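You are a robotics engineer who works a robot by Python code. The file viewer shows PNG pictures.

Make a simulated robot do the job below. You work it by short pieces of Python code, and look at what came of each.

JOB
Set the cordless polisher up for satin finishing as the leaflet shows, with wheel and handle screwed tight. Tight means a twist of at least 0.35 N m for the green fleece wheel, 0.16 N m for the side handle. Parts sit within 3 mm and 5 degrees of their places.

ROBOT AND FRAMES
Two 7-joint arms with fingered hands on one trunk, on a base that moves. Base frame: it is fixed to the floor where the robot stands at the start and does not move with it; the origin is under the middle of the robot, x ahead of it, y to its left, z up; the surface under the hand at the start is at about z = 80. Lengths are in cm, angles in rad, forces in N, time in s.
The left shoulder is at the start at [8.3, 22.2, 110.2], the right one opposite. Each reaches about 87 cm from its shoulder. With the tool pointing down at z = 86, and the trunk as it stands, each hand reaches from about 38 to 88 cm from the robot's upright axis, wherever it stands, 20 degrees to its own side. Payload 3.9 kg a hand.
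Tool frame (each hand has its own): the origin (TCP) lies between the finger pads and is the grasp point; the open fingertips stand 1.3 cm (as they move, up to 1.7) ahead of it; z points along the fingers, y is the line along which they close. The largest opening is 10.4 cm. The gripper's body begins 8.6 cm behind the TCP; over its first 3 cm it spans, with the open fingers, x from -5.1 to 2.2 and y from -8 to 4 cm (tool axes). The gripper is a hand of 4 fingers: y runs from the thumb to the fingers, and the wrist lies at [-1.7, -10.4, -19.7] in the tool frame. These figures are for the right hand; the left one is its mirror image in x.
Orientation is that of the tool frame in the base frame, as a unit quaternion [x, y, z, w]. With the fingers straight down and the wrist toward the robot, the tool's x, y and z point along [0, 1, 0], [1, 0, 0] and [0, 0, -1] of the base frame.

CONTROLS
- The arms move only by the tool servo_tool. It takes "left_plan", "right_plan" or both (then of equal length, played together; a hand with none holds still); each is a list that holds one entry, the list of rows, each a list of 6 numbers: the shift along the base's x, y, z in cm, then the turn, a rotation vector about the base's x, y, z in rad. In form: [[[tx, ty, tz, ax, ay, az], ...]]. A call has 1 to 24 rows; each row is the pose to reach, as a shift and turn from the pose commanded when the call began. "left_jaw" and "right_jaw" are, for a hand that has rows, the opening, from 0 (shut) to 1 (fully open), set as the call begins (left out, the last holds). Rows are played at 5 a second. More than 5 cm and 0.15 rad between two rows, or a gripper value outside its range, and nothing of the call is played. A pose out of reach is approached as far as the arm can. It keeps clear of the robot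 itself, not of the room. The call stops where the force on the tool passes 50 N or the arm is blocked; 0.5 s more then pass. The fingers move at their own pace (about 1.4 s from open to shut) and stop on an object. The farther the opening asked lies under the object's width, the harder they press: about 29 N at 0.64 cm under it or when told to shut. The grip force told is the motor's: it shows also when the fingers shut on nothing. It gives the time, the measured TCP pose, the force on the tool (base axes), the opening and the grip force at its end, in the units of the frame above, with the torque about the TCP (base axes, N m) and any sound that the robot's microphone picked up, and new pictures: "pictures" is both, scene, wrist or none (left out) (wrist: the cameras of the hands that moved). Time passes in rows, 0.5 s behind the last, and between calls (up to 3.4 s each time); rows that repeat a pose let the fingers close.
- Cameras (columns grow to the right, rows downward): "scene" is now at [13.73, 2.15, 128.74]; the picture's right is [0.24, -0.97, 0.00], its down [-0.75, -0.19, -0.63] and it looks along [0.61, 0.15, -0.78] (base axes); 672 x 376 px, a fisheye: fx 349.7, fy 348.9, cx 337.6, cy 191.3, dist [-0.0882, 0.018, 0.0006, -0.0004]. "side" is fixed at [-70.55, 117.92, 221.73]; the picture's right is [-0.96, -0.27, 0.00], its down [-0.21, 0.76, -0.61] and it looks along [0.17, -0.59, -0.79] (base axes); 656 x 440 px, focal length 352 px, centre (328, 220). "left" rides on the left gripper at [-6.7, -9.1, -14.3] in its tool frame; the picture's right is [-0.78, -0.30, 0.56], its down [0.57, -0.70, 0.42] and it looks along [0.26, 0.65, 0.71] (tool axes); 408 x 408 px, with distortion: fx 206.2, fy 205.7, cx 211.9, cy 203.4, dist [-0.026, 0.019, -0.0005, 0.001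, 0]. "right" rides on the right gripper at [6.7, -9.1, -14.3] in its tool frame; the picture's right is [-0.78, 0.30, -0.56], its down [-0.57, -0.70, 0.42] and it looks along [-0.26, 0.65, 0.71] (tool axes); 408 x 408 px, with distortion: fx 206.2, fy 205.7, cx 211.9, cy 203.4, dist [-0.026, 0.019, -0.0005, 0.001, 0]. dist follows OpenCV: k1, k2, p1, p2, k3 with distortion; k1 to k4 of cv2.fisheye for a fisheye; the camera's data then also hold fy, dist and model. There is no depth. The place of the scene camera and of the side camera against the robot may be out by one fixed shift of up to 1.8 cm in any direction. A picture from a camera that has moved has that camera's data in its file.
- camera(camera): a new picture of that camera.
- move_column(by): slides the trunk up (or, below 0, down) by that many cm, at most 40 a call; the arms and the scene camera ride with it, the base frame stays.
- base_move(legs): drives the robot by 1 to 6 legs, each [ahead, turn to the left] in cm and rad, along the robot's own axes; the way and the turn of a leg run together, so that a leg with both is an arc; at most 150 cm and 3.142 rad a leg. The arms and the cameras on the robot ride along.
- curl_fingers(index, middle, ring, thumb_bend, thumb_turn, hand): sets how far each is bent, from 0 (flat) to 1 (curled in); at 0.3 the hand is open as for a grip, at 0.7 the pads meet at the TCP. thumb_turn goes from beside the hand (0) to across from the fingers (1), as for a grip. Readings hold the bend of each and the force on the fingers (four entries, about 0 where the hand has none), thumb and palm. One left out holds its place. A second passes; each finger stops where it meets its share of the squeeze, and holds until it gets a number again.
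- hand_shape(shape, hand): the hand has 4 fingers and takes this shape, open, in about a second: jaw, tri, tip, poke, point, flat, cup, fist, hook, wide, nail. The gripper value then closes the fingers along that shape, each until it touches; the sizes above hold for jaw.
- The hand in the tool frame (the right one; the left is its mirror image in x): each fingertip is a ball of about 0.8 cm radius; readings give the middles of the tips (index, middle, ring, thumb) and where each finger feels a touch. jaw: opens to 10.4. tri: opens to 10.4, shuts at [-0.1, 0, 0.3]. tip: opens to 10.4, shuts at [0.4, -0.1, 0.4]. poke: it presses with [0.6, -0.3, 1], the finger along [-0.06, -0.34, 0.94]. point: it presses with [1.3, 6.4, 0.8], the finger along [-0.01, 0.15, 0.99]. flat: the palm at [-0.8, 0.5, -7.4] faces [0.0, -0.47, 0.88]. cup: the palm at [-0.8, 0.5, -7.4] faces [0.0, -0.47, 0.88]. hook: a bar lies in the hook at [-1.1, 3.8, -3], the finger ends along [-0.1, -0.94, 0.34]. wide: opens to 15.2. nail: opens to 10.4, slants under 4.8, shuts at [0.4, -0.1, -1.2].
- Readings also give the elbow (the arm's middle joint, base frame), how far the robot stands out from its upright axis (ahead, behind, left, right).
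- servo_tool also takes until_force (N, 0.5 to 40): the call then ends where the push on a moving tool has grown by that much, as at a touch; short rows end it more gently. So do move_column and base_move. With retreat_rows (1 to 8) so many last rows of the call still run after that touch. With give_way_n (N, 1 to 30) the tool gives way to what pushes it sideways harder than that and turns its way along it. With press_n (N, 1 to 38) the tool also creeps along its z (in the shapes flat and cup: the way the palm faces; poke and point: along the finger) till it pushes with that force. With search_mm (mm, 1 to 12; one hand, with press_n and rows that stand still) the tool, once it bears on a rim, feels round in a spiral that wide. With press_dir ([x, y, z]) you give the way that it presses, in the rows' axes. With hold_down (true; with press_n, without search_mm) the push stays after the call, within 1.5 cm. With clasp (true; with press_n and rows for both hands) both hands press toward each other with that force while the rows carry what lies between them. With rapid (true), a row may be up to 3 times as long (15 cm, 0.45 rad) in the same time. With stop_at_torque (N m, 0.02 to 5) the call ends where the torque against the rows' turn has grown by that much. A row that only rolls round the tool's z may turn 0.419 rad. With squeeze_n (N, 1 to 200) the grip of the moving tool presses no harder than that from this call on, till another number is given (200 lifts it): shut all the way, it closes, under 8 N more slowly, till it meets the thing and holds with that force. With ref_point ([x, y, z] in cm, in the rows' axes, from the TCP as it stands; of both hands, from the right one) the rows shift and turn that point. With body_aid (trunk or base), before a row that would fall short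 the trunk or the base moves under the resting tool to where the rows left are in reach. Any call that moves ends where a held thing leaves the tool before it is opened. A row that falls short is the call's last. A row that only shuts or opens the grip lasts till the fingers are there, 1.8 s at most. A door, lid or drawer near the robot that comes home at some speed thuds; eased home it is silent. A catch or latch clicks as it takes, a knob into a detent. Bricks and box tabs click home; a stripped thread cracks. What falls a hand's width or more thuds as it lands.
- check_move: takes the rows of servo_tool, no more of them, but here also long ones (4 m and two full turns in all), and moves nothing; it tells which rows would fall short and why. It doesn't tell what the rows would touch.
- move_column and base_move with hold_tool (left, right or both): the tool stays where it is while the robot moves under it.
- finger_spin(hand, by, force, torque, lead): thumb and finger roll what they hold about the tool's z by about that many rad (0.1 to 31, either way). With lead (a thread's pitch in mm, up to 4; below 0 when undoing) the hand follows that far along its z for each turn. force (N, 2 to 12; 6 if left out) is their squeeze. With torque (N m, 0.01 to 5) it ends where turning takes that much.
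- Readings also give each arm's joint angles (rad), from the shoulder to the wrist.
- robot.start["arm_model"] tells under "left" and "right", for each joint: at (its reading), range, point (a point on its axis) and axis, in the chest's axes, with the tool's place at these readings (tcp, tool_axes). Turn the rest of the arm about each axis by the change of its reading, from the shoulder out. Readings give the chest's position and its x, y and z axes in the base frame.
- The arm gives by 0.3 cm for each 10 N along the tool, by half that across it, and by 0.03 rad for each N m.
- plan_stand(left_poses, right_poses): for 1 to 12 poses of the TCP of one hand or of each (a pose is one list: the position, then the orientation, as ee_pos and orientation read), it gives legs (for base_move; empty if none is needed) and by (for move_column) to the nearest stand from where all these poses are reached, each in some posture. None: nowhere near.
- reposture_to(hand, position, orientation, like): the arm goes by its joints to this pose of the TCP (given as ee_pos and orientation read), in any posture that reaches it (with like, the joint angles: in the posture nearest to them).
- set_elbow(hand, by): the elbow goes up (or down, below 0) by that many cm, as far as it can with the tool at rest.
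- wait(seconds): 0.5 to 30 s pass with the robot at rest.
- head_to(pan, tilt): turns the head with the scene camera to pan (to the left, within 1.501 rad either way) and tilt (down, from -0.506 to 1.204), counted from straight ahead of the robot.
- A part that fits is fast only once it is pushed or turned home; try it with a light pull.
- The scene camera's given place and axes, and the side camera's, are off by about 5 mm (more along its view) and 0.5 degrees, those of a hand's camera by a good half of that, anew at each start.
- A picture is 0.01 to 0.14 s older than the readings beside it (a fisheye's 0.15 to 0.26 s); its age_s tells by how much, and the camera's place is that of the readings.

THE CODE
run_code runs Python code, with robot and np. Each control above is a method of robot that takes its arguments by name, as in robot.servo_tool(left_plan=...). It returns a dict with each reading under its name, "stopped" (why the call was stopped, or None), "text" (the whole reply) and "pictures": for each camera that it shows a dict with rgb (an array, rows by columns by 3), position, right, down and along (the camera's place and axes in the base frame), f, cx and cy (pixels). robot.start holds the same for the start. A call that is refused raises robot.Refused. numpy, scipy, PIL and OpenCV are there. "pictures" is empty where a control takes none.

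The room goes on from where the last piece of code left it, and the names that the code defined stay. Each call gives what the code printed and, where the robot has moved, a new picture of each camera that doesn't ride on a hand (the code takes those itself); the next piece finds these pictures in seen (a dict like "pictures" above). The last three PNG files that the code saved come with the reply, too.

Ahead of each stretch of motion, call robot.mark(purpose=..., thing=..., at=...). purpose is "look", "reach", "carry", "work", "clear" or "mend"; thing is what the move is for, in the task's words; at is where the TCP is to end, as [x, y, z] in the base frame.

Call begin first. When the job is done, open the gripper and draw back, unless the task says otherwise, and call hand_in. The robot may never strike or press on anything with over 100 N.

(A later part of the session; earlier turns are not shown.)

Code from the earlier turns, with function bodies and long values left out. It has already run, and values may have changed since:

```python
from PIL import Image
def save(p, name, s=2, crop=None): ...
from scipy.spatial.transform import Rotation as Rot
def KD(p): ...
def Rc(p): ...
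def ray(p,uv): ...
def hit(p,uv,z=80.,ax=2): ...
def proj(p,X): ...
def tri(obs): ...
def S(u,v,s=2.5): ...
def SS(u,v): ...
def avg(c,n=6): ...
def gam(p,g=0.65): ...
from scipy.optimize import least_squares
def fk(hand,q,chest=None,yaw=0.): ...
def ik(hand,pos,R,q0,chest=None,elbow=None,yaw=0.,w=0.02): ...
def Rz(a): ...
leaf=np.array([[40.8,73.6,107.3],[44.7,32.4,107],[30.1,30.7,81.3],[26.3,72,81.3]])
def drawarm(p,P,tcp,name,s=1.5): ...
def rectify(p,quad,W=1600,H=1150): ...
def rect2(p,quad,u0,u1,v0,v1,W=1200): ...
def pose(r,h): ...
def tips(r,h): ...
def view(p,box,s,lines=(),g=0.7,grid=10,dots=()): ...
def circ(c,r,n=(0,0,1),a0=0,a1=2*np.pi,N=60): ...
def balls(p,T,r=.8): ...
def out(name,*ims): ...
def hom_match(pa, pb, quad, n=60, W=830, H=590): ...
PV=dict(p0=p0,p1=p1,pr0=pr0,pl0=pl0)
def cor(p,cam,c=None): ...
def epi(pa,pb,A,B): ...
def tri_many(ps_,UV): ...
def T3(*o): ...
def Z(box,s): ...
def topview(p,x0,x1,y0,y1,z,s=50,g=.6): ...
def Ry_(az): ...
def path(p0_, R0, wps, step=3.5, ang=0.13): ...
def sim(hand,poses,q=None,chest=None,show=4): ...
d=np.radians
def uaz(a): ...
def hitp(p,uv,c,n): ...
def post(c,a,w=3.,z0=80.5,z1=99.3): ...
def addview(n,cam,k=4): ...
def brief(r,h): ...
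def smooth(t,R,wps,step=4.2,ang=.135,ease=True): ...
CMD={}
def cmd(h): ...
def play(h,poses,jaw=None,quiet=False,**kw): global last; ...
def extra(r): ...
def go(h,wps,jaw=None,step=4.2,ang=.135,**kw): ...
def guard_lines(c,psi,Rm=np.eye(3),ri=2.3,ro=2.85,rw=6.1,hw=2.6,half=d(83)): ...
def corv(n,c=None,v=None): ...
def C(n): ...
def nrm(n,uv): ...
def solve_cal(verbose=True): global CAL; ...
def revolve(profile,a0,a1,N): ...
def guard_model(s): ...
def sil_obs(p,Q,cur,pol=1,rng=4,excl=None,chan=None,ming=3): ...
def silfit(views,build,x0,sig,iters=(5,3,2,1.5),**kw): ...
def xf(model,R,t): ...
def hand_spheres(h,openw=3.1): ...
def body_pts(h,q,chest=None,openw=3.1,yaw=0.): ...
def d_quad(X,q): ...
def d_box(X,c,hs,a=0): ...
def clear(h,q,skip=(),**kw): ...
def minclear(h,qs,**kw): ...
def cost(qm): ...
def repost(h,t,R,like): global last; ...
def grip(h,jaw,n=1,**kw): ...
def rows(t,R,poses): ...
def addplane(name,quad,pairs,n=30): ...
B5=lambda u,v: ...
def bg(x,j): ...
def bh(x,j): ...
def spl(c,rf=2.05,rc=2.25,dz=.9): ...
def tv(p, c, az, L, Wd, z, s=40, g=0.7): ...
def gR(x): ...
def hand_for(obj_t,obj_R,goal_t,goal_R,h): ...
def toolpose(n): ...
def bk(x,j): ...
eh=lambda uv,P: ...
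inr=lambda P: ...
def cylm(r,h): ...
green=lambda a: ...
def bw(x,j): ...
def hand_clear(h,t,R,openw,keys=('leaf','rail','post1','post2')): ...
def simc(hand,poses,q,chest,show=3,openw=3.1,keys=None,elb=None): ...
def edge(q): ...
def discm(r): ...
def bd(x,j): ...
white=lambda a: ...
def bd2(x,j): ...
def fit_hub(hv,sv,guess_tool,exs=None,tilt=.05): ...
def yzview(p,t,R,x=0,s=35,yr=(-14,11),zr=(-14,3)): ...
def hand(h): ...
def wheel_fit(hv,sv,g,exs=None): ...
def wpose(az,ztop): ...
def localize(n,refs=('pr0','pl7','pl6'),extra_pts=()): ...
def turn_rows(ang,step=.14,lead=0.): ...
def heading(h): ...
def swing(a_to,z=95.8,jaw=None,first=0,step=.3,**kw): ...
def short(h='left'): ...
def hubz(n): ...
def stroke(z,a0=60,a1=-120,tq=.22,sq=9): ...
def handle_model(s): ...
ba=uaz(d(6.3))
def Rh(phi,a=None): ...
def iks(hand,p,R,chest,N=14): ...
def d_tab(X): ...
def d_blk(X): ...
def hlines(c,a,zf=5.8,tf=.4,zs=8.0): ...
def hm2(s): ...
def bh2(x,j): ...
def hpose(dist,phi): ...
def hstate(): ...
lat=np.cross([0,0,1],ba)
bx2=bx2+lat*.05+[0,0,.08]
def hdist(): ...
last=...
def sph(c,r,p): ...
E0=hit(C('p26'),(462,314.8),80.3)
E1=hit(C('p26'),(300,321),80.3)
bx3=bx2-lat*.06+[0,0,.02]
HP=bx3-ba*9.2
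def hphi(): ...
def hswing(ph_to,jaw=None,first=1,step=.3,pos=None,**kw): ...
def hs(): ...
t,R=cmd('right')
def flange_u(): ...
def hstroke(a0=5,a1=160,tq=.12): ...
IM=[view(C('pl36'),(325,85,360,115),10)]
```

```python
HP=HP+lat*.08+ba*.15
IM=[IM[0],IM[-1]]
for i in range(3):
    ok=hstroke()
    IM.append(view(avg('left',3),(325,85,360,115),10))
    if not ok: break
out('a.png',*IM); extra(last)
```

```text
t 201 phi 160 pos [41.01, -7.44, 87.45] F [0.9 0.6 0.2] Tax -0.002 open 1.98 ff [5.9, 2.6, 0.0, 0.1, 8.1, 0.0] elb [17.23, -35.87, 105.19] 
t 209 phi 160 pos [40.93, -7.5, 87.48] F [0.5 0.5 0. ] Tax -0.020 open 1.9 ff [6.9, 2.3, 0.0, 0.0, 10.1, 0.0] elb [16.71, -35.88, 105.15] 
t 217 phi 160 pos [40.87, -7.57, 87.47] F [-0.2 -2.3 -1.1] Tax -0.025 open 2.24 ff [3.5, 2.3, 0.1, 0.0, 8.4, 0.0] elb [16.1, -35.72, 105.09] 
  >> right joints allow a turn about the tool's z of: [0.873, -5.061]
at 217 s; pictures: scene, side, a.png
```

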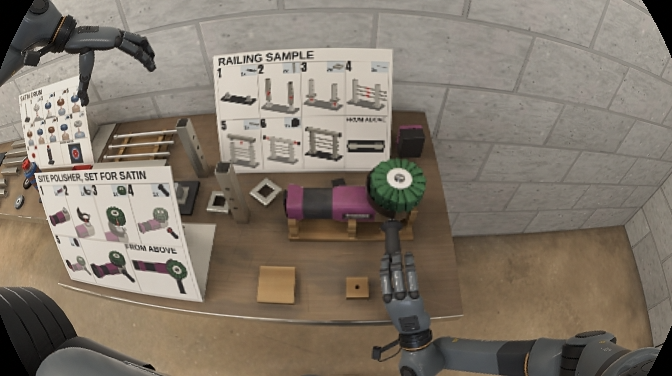

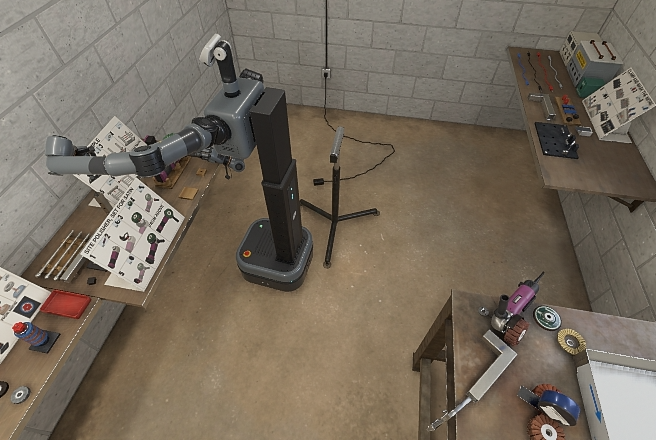

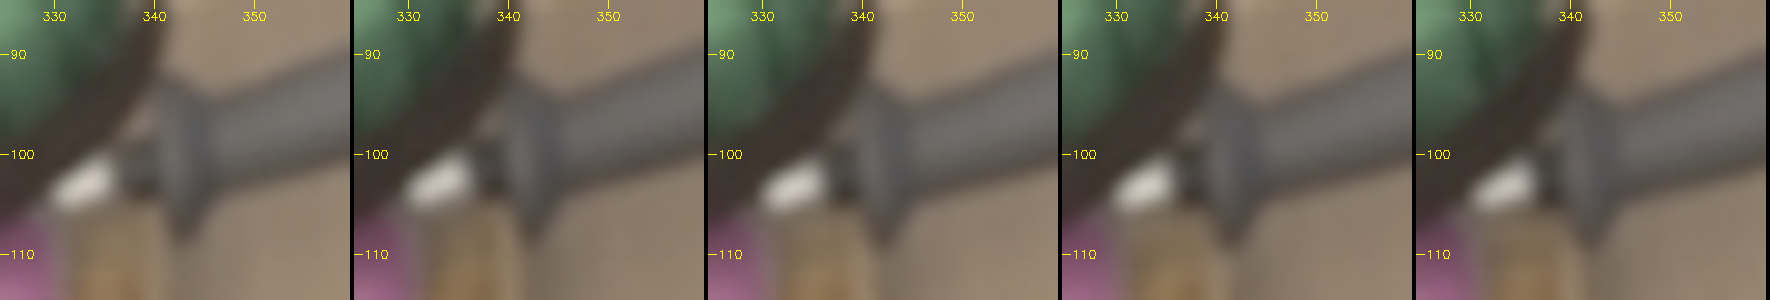

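```python
HP=HP+ba*.15-lat*.02
IM=[IM[0],IM[-1]]
for i in range(3):
    ok=hstroke()
    IM.append(view(avg('left',3),(325,85,360,115),10))
    if not ok: break
out('a.png',*IM); extra(last); print(last.get('right_touch'))
```

```text
t 225 phi 160 pos [41.1, -7.56, 87.62] F [-0.3  1.9 -1.5] Tax -0.038 open 2.15 ff [3.8, 1.0, 0.1, 0.1, 5.2, 0.0] elb [16.47, -35.87, 104.7] 
t 233 phi 155 pos [41.04, -7.56, 87.53] F [-0.7  0.4 -1.1] Tax -0.146 open 2.26 ff [7.1, 1.7, 0.0, 0.0, 8.4, 0.0] elb [16.28, -36.26, 105.57] stopped in row 12 (right hand): the torque grew by the amount asked; the commanded pose is now the measured one
  >> right joints allow a turn about the tool's z of: [0.873, -1.745]
  >> stopped in row 12 (right hand): the torque grew by the amount asked; the commanded pose is now the measured one
[[0.65, 1.42, 0.31], [-0.91, 1.2, 0.36], None, [-0.01, -1.41, 0.25]]
at 233 s; pictures: scene, side, a.png
```

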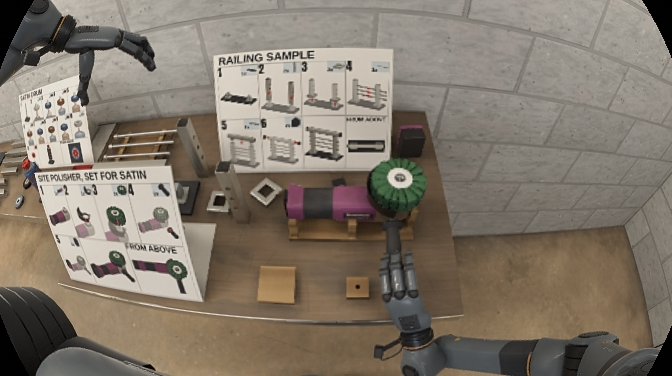

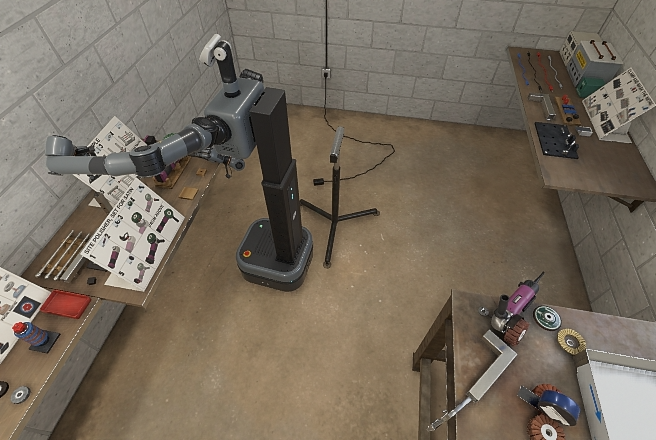

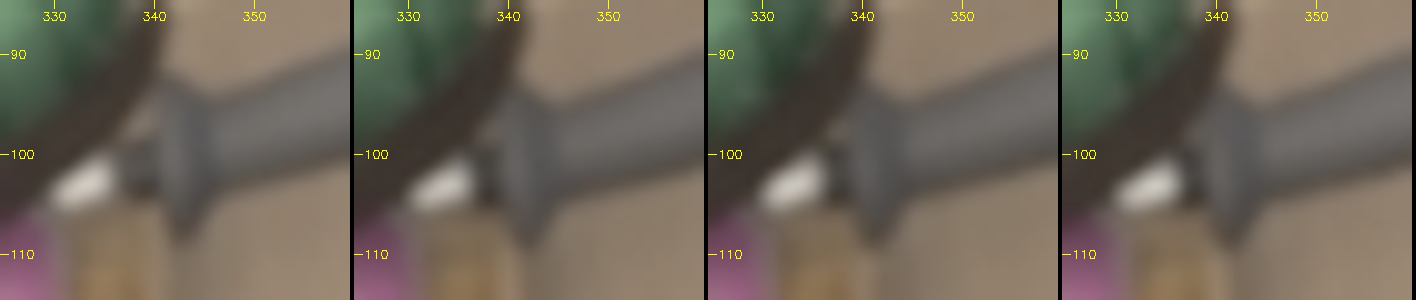

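```python
def tax(n=1): return float(np.array(last['right_wrist_torque'])@ba)
def roll(ang,n,hold=0,**kw):
    global last
    z=pose(last,'right')[1][:,2]
    rw=[[0.,0.,0.]+[float(v) for v in z*ang*k/n] for k in range(1,n+1)]; rw+=[rw[-1]]*hold
    last=robot.servo_tool(right_plan=[rw],**kw); CMD.pop('right',None); hs()
last=robot.servo_tool(right_plan=[[[0.]*6]*3],right_jaw=0.,squeeze_n=24); CMD.pop('right',None); hs()
need=max(.04,.26+tax()); print('need',need)
roll(.26,10,stop_at_torque=float(need)); extra(last); print(last.get('right_touch'))
```

```text
t 234 phi 155 pos [41.03, -7.57, 87.52] F [ 0.2 -1.   0.1] Tax -0.123 open 1.99 ff [14.0, 5.3, 0.0, 0.0, 20.7, 0.0] elb [16.28, -36.26, 105.57] 
need 0.1374326560126471
t 236 phi 162 pos [41.02, -7.56, 87.48] F [ 0.4 -1.   0.4] Tax -0.226 open 1.93 ff [17.0, 5.6, 0.0, 0.0, 22.5, 0.0] elb [15.96, -35.34, 104.53] stopped in row 6 (right hand): the torque grew by the amount asked; the commanded pose is now the measured one
  >> right joints allow a turn about the tool's z of: [0.698, -5.061]
  >> stopped in row 6 (right hand): the torque grew by the amount asked; the commanded pose is now the measured one
[[0.61, 1.5, 0.37], [-0.92, 1.25, 0.42], None, [0.02, -1.25, 0.34]]
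at 236 s; pictures: scene, side
```

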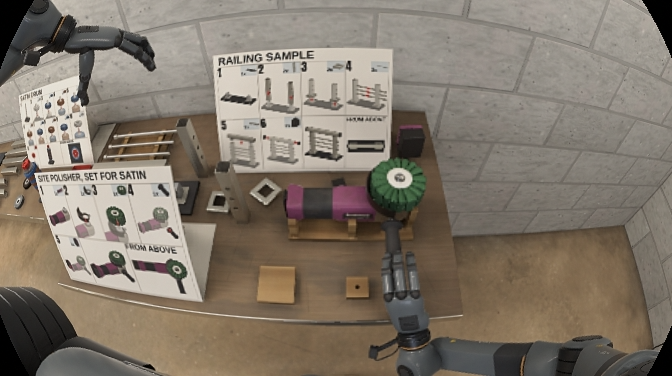

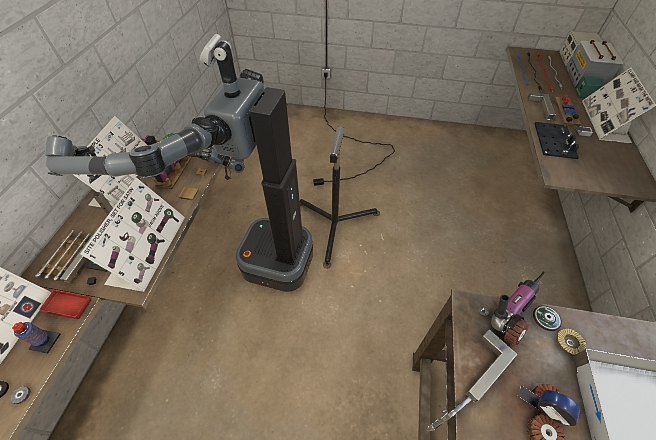

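```python
T_=[]
for i in range(4):
    last=robot.wait(seconds=.5); T_.append(tax())
print(np.round(T_,3),np.mean(T_),last['right_mean force'])
addview('p34','scene'); addview('pl37','left')
for n_ in ('p34','pl37'): localize(n_)
out('a.png',view(C('p34'),(385,110,440,170),12),view(C('p0'),(340,60,672,300),3))
out('b.png',view(C('pr11'),(60,215,135,290),9),view(C('pr13'),(30,270,115,355),8))
out('c.png',view(C('pr0'),(0,0,408,408),2),view(C('pr1'),(0,0,408,408),2))
```

```text
[-0.28 -0.28 -0.29 -0.27] -0.28268255958200267 [-0.53, -1.6, -0.03]
p34 111 drot mrad [-0.02  0.2  -0.19] dpos [ 0.02 -0.02 -0.05] res 0.09079463994108039
pl37 91 drot mrad [ 0.34  0.45 -0.21] dpos [-0.01 -0.12 -0.01] res 0.07549333925950918
at 238 s; pictures: scene, side, a.png, b.png, c.png
```

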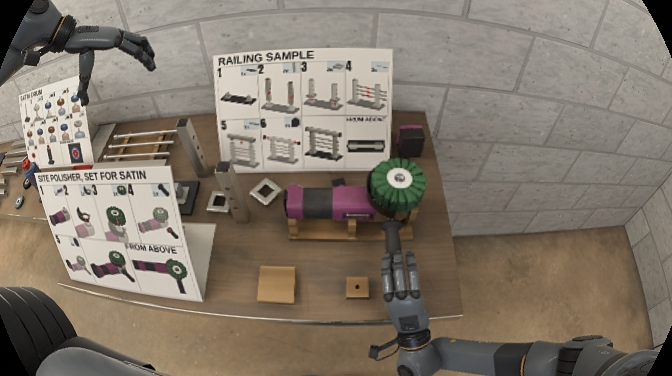

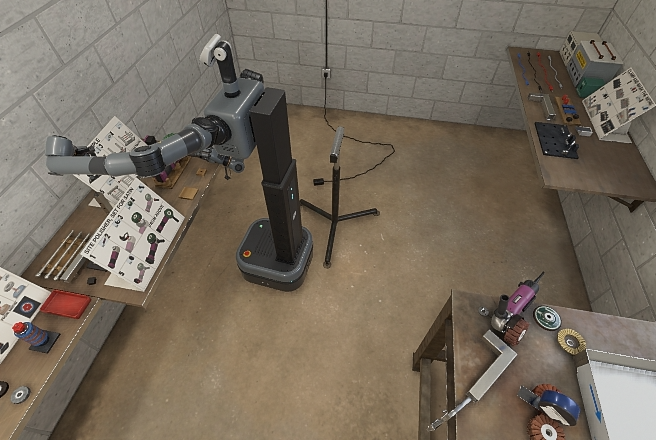

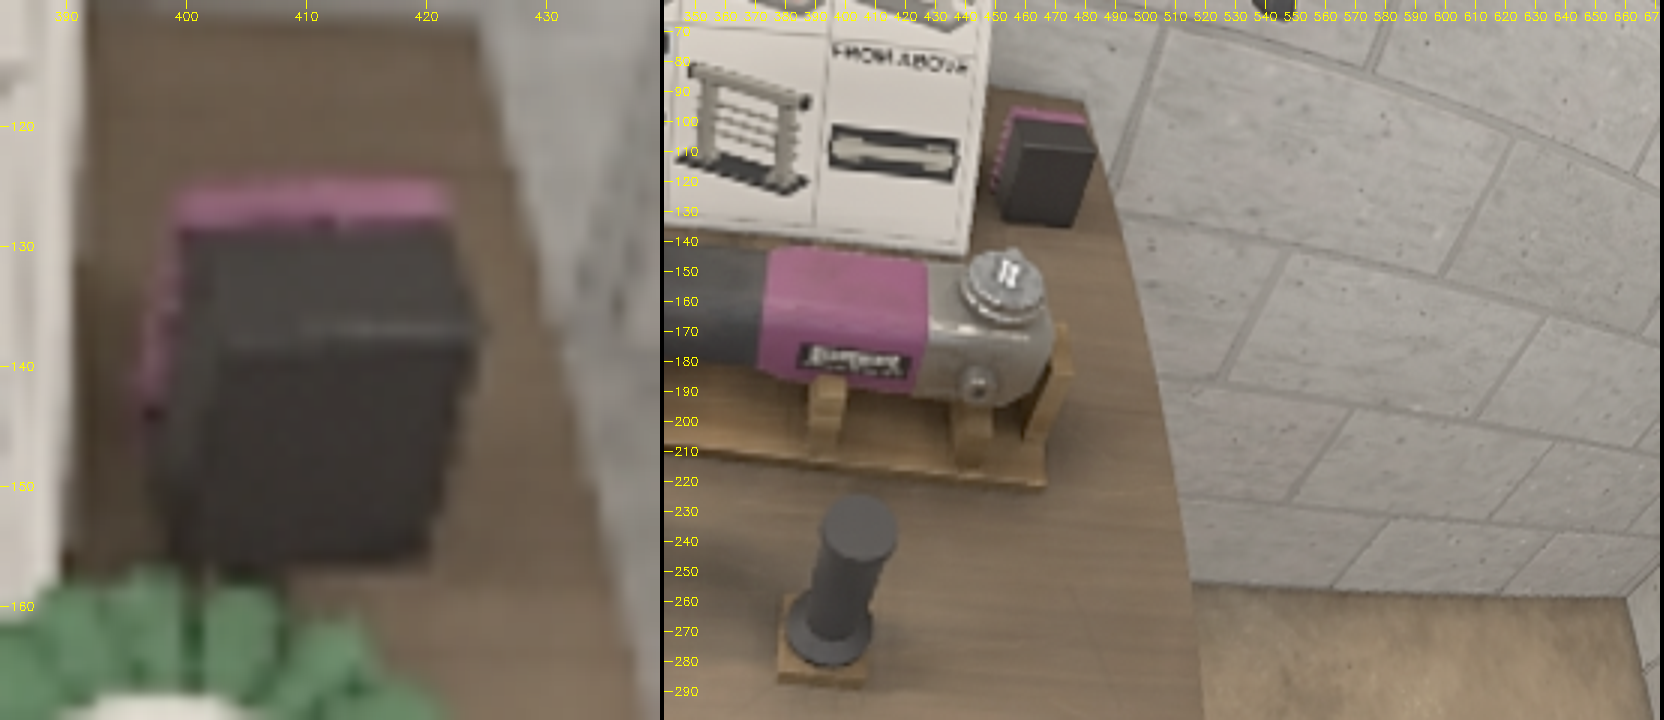

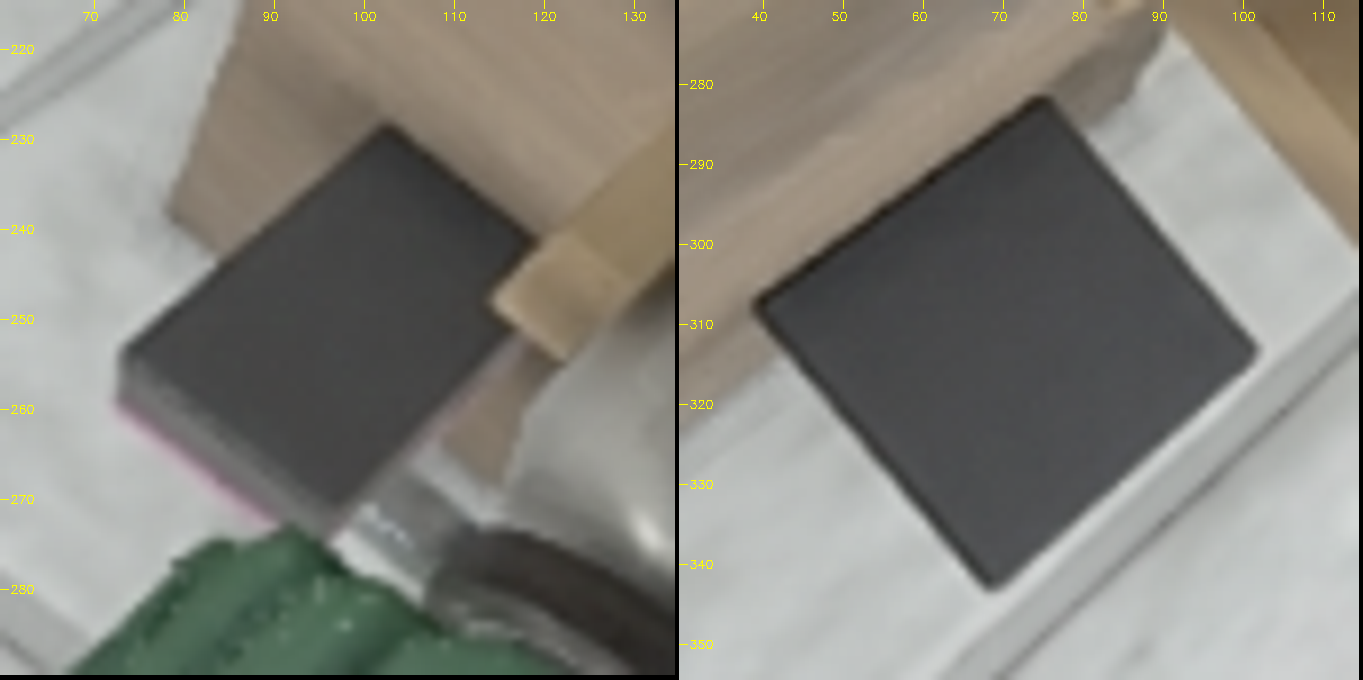

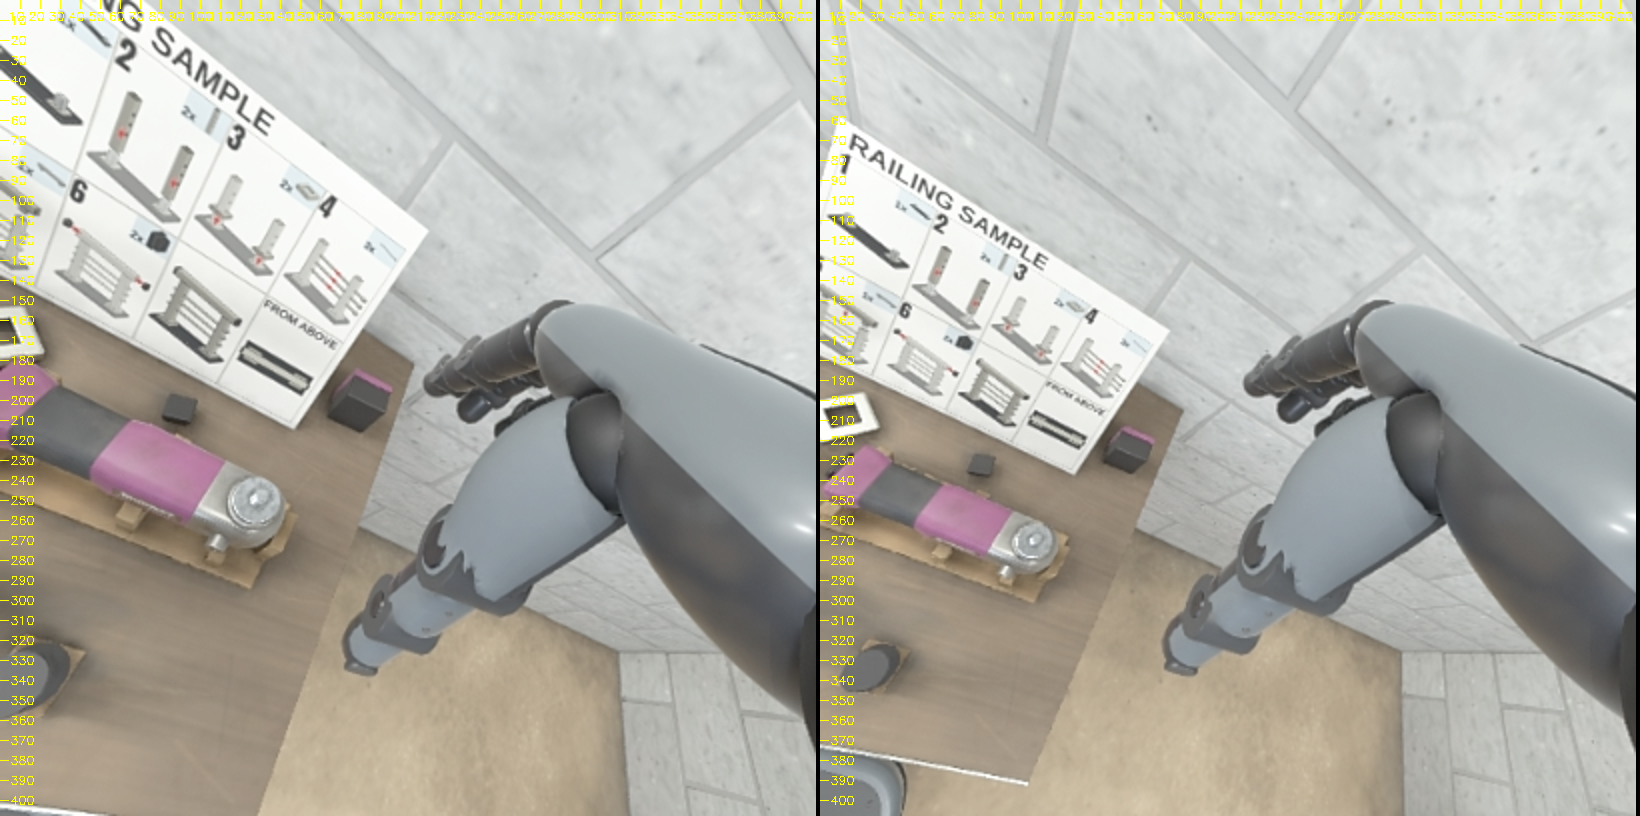

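```python
try: localize('pr13')
except Exception as e: print(e)
print(T3(('pr13',(39,307.5)),('pr11',(102.5,228)),('p34',(420.3,156.5)),('p0',(476,135))))
print(T3(('pr13',(75.5,281)),('p34',(399.7,156.7)),('p0',(452.5,134.3))))
print(T3(('pr13',(68.3,343.7)),('pr11',(72.7,254)),('p34',(424.7,137)),('p0',(483,109.3))))
print(T3(('pr13',(102,313.7)),('p34',(402.5,138.3)),('p0',(458,109))))
out('a.png',view(C('pr0'),(155,175,205,225),14),view(C('pr1'),(132,203,177,248),15))
out('b.png',view(C('p0'),(440,85,495,145),12),view(C('pr5'),(0,0,408,408),2))
out('c.png',view(C('pl6'),(0,0,408,408),2),view(C('pl2'),(0,0,408,408),2))
```

```text
few matches 2
(array([ 74.48, -15.3 ,  80.06]), np.float64(0.5))
(array([73.5 , -9.77, 79.99]), np.float64(0.8))
(array([ 74.62, -15.18,  87.35]), np.float64(1.2))
(array([73.27, -9.59, 87.22]), np.float64(2.0))
at 238 s; pictures: a.png, b.png, c.png
```

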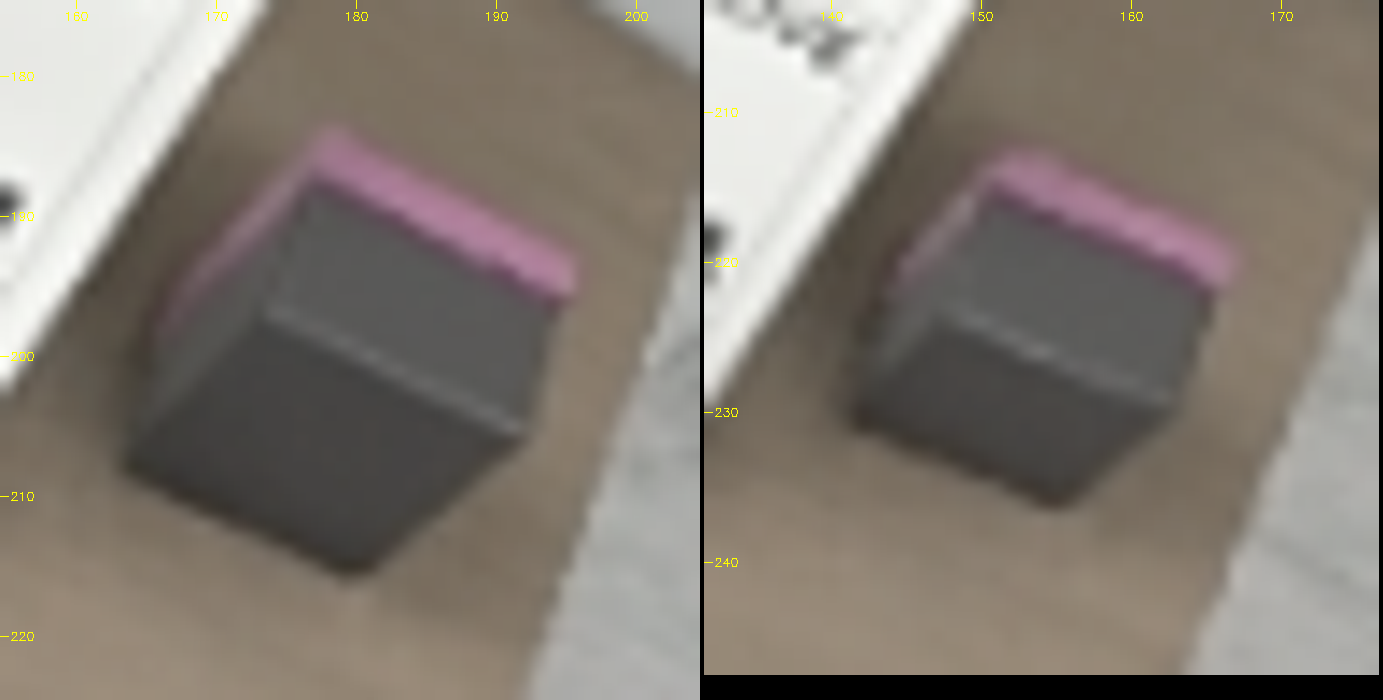

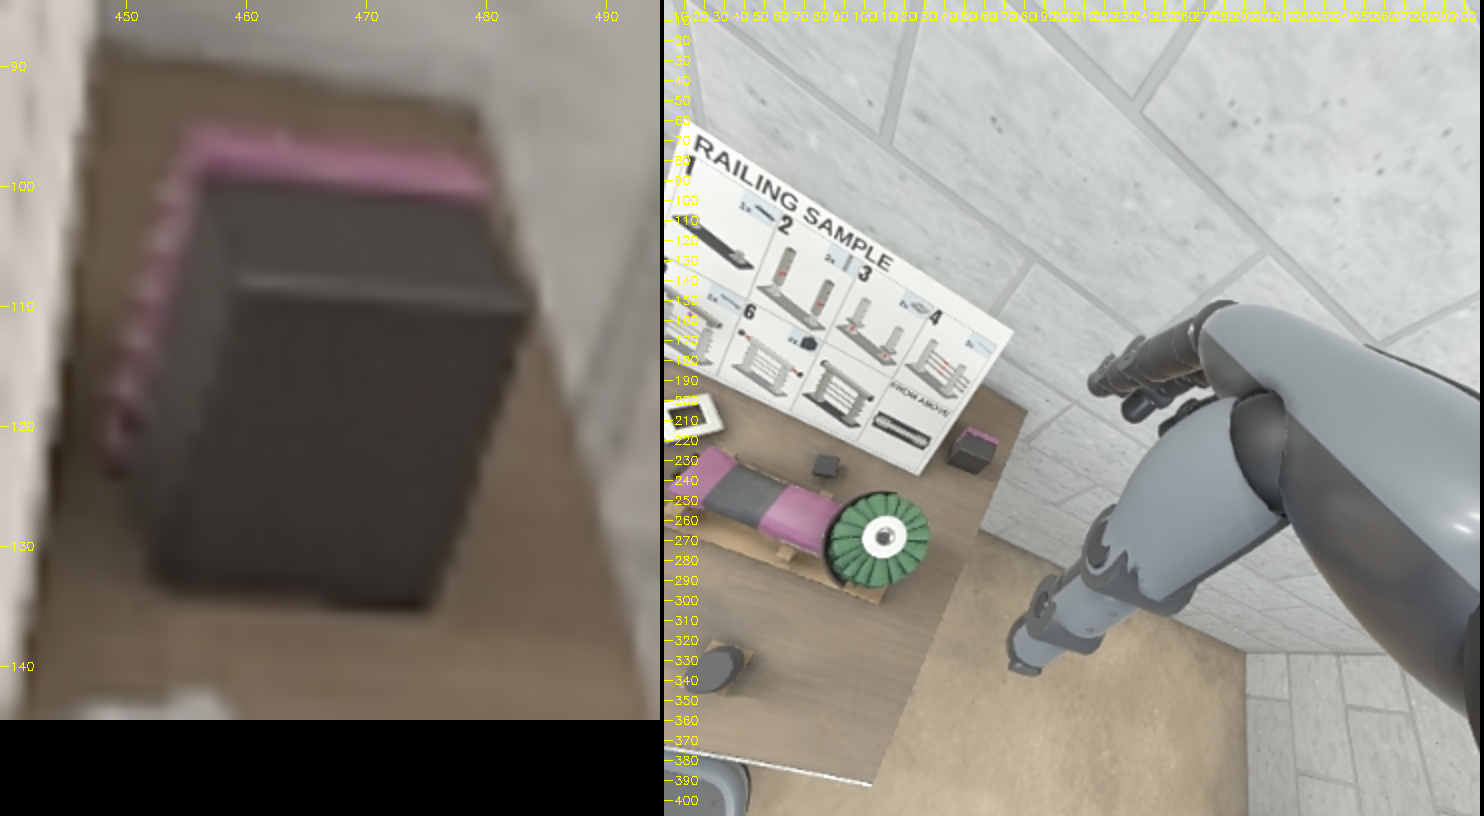

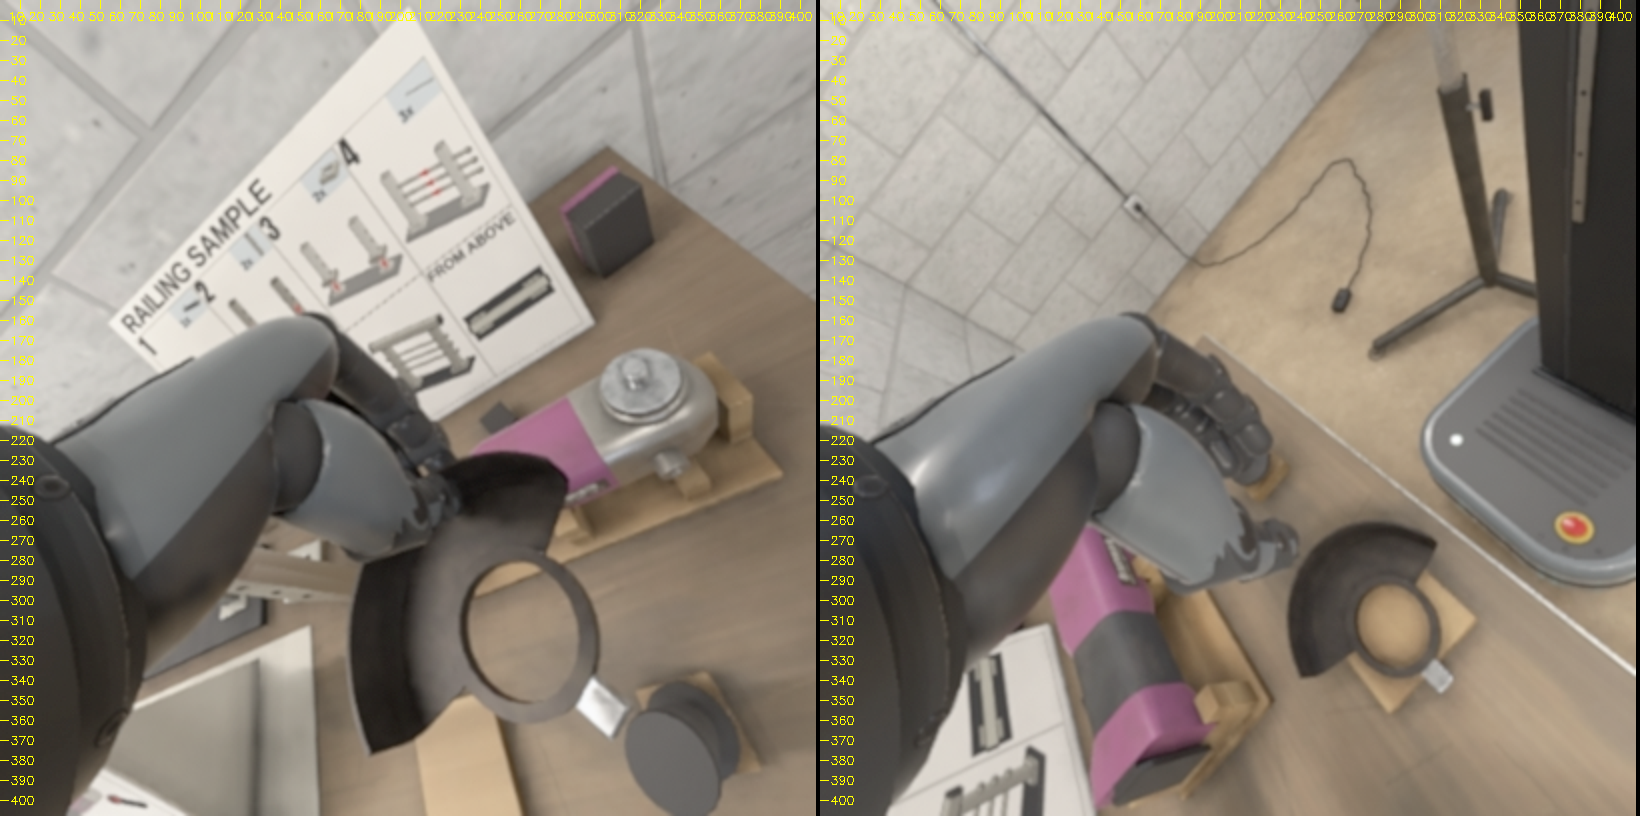

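```python
def bpt(x,u,v,w):  # u: 0 back face(black), 1 black/purple boundary, 2 purple face; v: +-1; w: 0/1
    c=np.array([x[0],x[1],x[2]]); a=uaz(x[3]); l=uaz(x[3]+np.pi/2)
    return c+a*[0,x[6],x[7]][u]+l*v*x[4]/2+np.array([0,0,w*x[5]])
OB=[('pr13',(39,307.5),0,-1,0),('pr13',(75.5,281),0,1,0),('pr13',(68.3,343.7),0,-1,1),('pr13',(102,313.7),0,1,1),
('pr11',(102.5,228),0,-1,0),('pr11',(72.7,254),0,-1,1),('pr11',(72.3,260),2,-1,1),
('p34',(399.7,156.7),0,1,0),('p34',(420.3,156.5),0,-1,0),('p34',(402.7,137.7),0,1,1),('p34',(424.7,137),0,-1,1),('p34',(399,125),2,1,1),('p34',(422,124),2,-1,1),('p34',(399.7,128.7),1,1,1),
('p0',(452.5,134.3),0,1,0),('p0',(476,135),0,-1,0),('p0',(458.5,108),0,1,1),('p0',(484,109.5),0,-1,1),('p0',(455,95.3),2,1,1),
('pr0',(173.2,196.8),0,1,1),('pr0',(192.3,205.8),0,-1,1),('pr0',(163.2,208),0,1,0),('pr0',(179.7,216.5),0,-1,0),('pr0',(177,187.3),1,1,1),('pr0',(194.3,196),1,-1,1),('pr0',(178,183.7),2,1,1),('pr0',(196.3,192.5),2,-1,1),
('pr1',(146.7,223.3),0,1,1),('pr1',(163.2,229.7),0,-1,1),('pr1',(141.2,231),0,1,0),('pr1',(155.3,236.8),0,-1,0),('pr1',(152.3,212),2,1,1),('pr1',(167.5,219),2,-1,1)]
CV={n_:C(n_) for n_ in set(o[0] for o in OB)}
s=least_squares(lambda x:np.concatenate([proj(CV[n_],bpt(x,u,v,w))-uv for n_,uv,u,v,w in OB]),[74,-12.5,80.1,d(10),5.6,7.2,3.2,4.3],loss='soft_l1',f_scale=.5)
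BX=s.x; print(BX,np.degrees(BX[3]),np.abs(s.fun).mean())
def blines(x): return [[bpt(x,u,v,w) for v,w in ((1,0),(1,1),(-1,1),(-1,0),(1,0))] for u in (0,1,2)]
print(leaf)
sc_={}
for n_ in PV:
    p=C(n_); uv=proj(p,np.array(leaf)); H,W=p['rgb'].shape[:2]
    q4=np.array(leaf); c_=q4.mean(0); dz=(c_-p['position'])@p['along']
    if dz>0: sc_[n_]=(round(float(np.linalg.norm(c_-p['position']))),np.round(uv).astype(int).tolist())
for k,v in sc_.items():
    if all(-60<u[0]<700 and -60<u[1]<460 for u in v[1]): print(k,v)
out('a.png',view(C('pl6'),(270,75,335,145),10,blines(BX)),view(C('pr0'),(155,175,205,225),14,blines(BX)))
```

```text
[ 73.9  -12.51  80.03   0.2    5.67   7.33   3.28   4.57] 11.494121251066483 0.36964885433571526
[[ 40.8  73.6 107.3]
 [ 44.7  32.4 107. ]
 [ 30.1  30.7  81.3]
 [ 26.3  72.   81.3]]
p0 (64, [[29, 92], [170, 75], [187, 265], [49, 223]])
p1 (62, [[231, 64], [395, 126], [324, 303], [198, 190]])
p2 (77, [[34, 172], [168, 167], [202, 300], [72, 277]])
pl7 (72, [[51, 129], [60, 164], [130, 261], [100, 200]])
p3 (78, [[34, 173], [167, 168], [201, 301], [72, 278]])
pl8 (70, [[18, 130], [13, 161], [110, 266], [80, 205]])
p4 (77, [[34, 173], [167, 168], [201, 301], [72, 278]])
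pl9 (70, [[11, 122], [-6, 150], [102, 262], [77, 200]])
p5 (77, [[34, 173], [168, 168], [202, 300], [72, 278]])
pl10 (72, [[58, 153], [42, 170], [119, 279], [103, 221]])
p6 (77, [[34, 173], [167, 168], [201, 300], [72, 278]])
pl11 (72, [[58, 152], [42, 169], [119, 278], [103, 221]])
p7 (77, [[34, 173], [167, 168], [201, 301], [72, 278]])
pl12 (76, [[68, 83], [56, 105], [123, 216], [110, 161]])
p8 (77, [[33, 172], [167, 167], [201, 300], [71, 277]])
pl13 (75, [[60, 76], [46, 97], [118, 212], [105, 157]])
p9 (77, [[34, 172], [167, 166], [201, 300], [71, 277]])
p10 (77, [[34, 173], [167, 167], [201, 300], [71, 277]])
p11 (74, [[6, 231], [134, 251], [187, 371], [57, 331]])
p12 (75, [[6, 232], [134, 251], [188, 370], [57, 331]])
p13 (74, [[6, 231], [134, 250], [187, 370], [57, 331]])
p14 (74, [[6, 231], [134, 251], [187, 370], [57, 331]])
p15 (74, [[6, 231], [134, 251], [187, 370], [57, 331]])
p16 (74, [[6, 231], [134, 250], [187, 370], [57, 331]])
p17 (74, [[6, 231], [134, 251], [187, 370], [57, 331]])
p18 (74, [[5, 231], [134, 251], [187, 370], [57, 331]])
p19 (77, [[34, 173], [168, 167], [202, 300], [72, 277]])
pl25 (76, [[-21, 219], [1, 233], [102, 324], [52, 281]])
p20 (77, [[33, 173], [167, 167], [201, 301], [71, 277]])
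pl26 (75, [[-41, 216], [-31, 228], [87, 325], [40, 281]])
p21 (77, [[33, 172], [167, 167], [201, 300], [71, 277]])
p22 (77, [[33, 172], [167, 167], [201, 300], [71, 277]])
p23 (77, [[33, 173], [167, 167], [201, 301], [71, 277]])
ph1 (77, [[33, 173], [167, 167], [201, 301], [71, 278]])
ph2 (77, [[32, 171], [166, 165], [200, 300], [70, 277]])
p24 (77, [[33, 171], [166, 165], [201, 299], [70, 276]])
pr6 (63, [[245, -47], [280, 39], [137, 117], [152, 25]])
p25 (77, [[32, 171], [166, 165], [200, 300], [70, 276]])
p26 (77, [[32, 171], [166, 165], [200, 300], [70, 276]])
p27 (77, [[32, 171], [165, 165], [200, 300], [70, 276]])
p28 (77, [[32, 171], [166, 165], [200, 300], [70, 276]])
p29 (77, [[32, 171], [166, 165], [200, 299], [70, 276]])
pr13 (73, [[353, 162], [341, 216], [332, 80], [350, 76]])
p30 (77, [[32, 171], [166, 165], [200, 300], [70, 277]])
p31 (77, [[32, 171], [166, 165], [200, 300], [70, 277]])
p32 (77, [[32, 171], [166, 165], [200, 300], [70, 276]])
p33 (77, [[32, 171], [166, 165], [200, 300], [70, 276]])
p34 (77, [[32, 171], [165, 165], [200, 300], [70, 276]])
at 238 s; pictures: a.png
```

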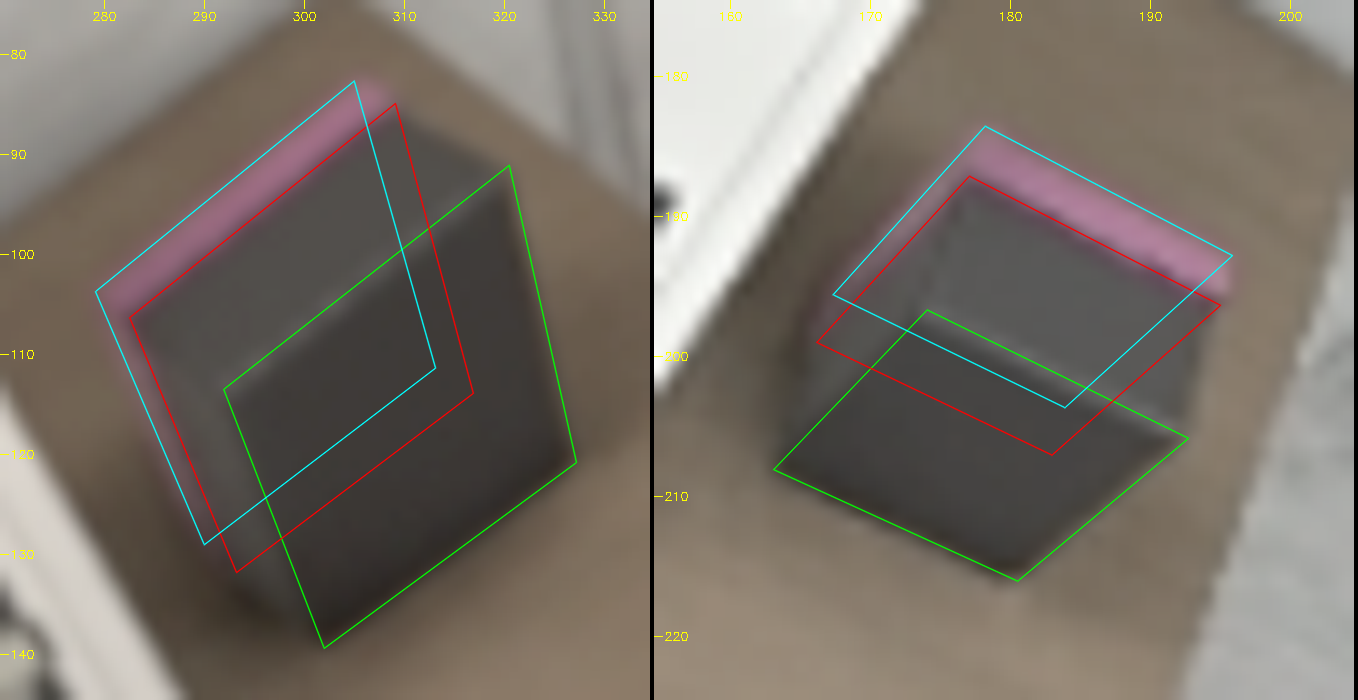

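```python
im=rectify(C('p1'),np.array(leaf)); Image.fromarray(im).save('a.png')
out('b.png',view(C('pl2'),(120,335,215,408),9),view(C('pl37'),(292,145,347,200),12))
out('c.png',view(C('pl15'),(0,0,408,408),2),view(C('pl3'),(0,0,408,408),2))
```

```text
at 238 s; pictures: a.png, b.png, c.png
```

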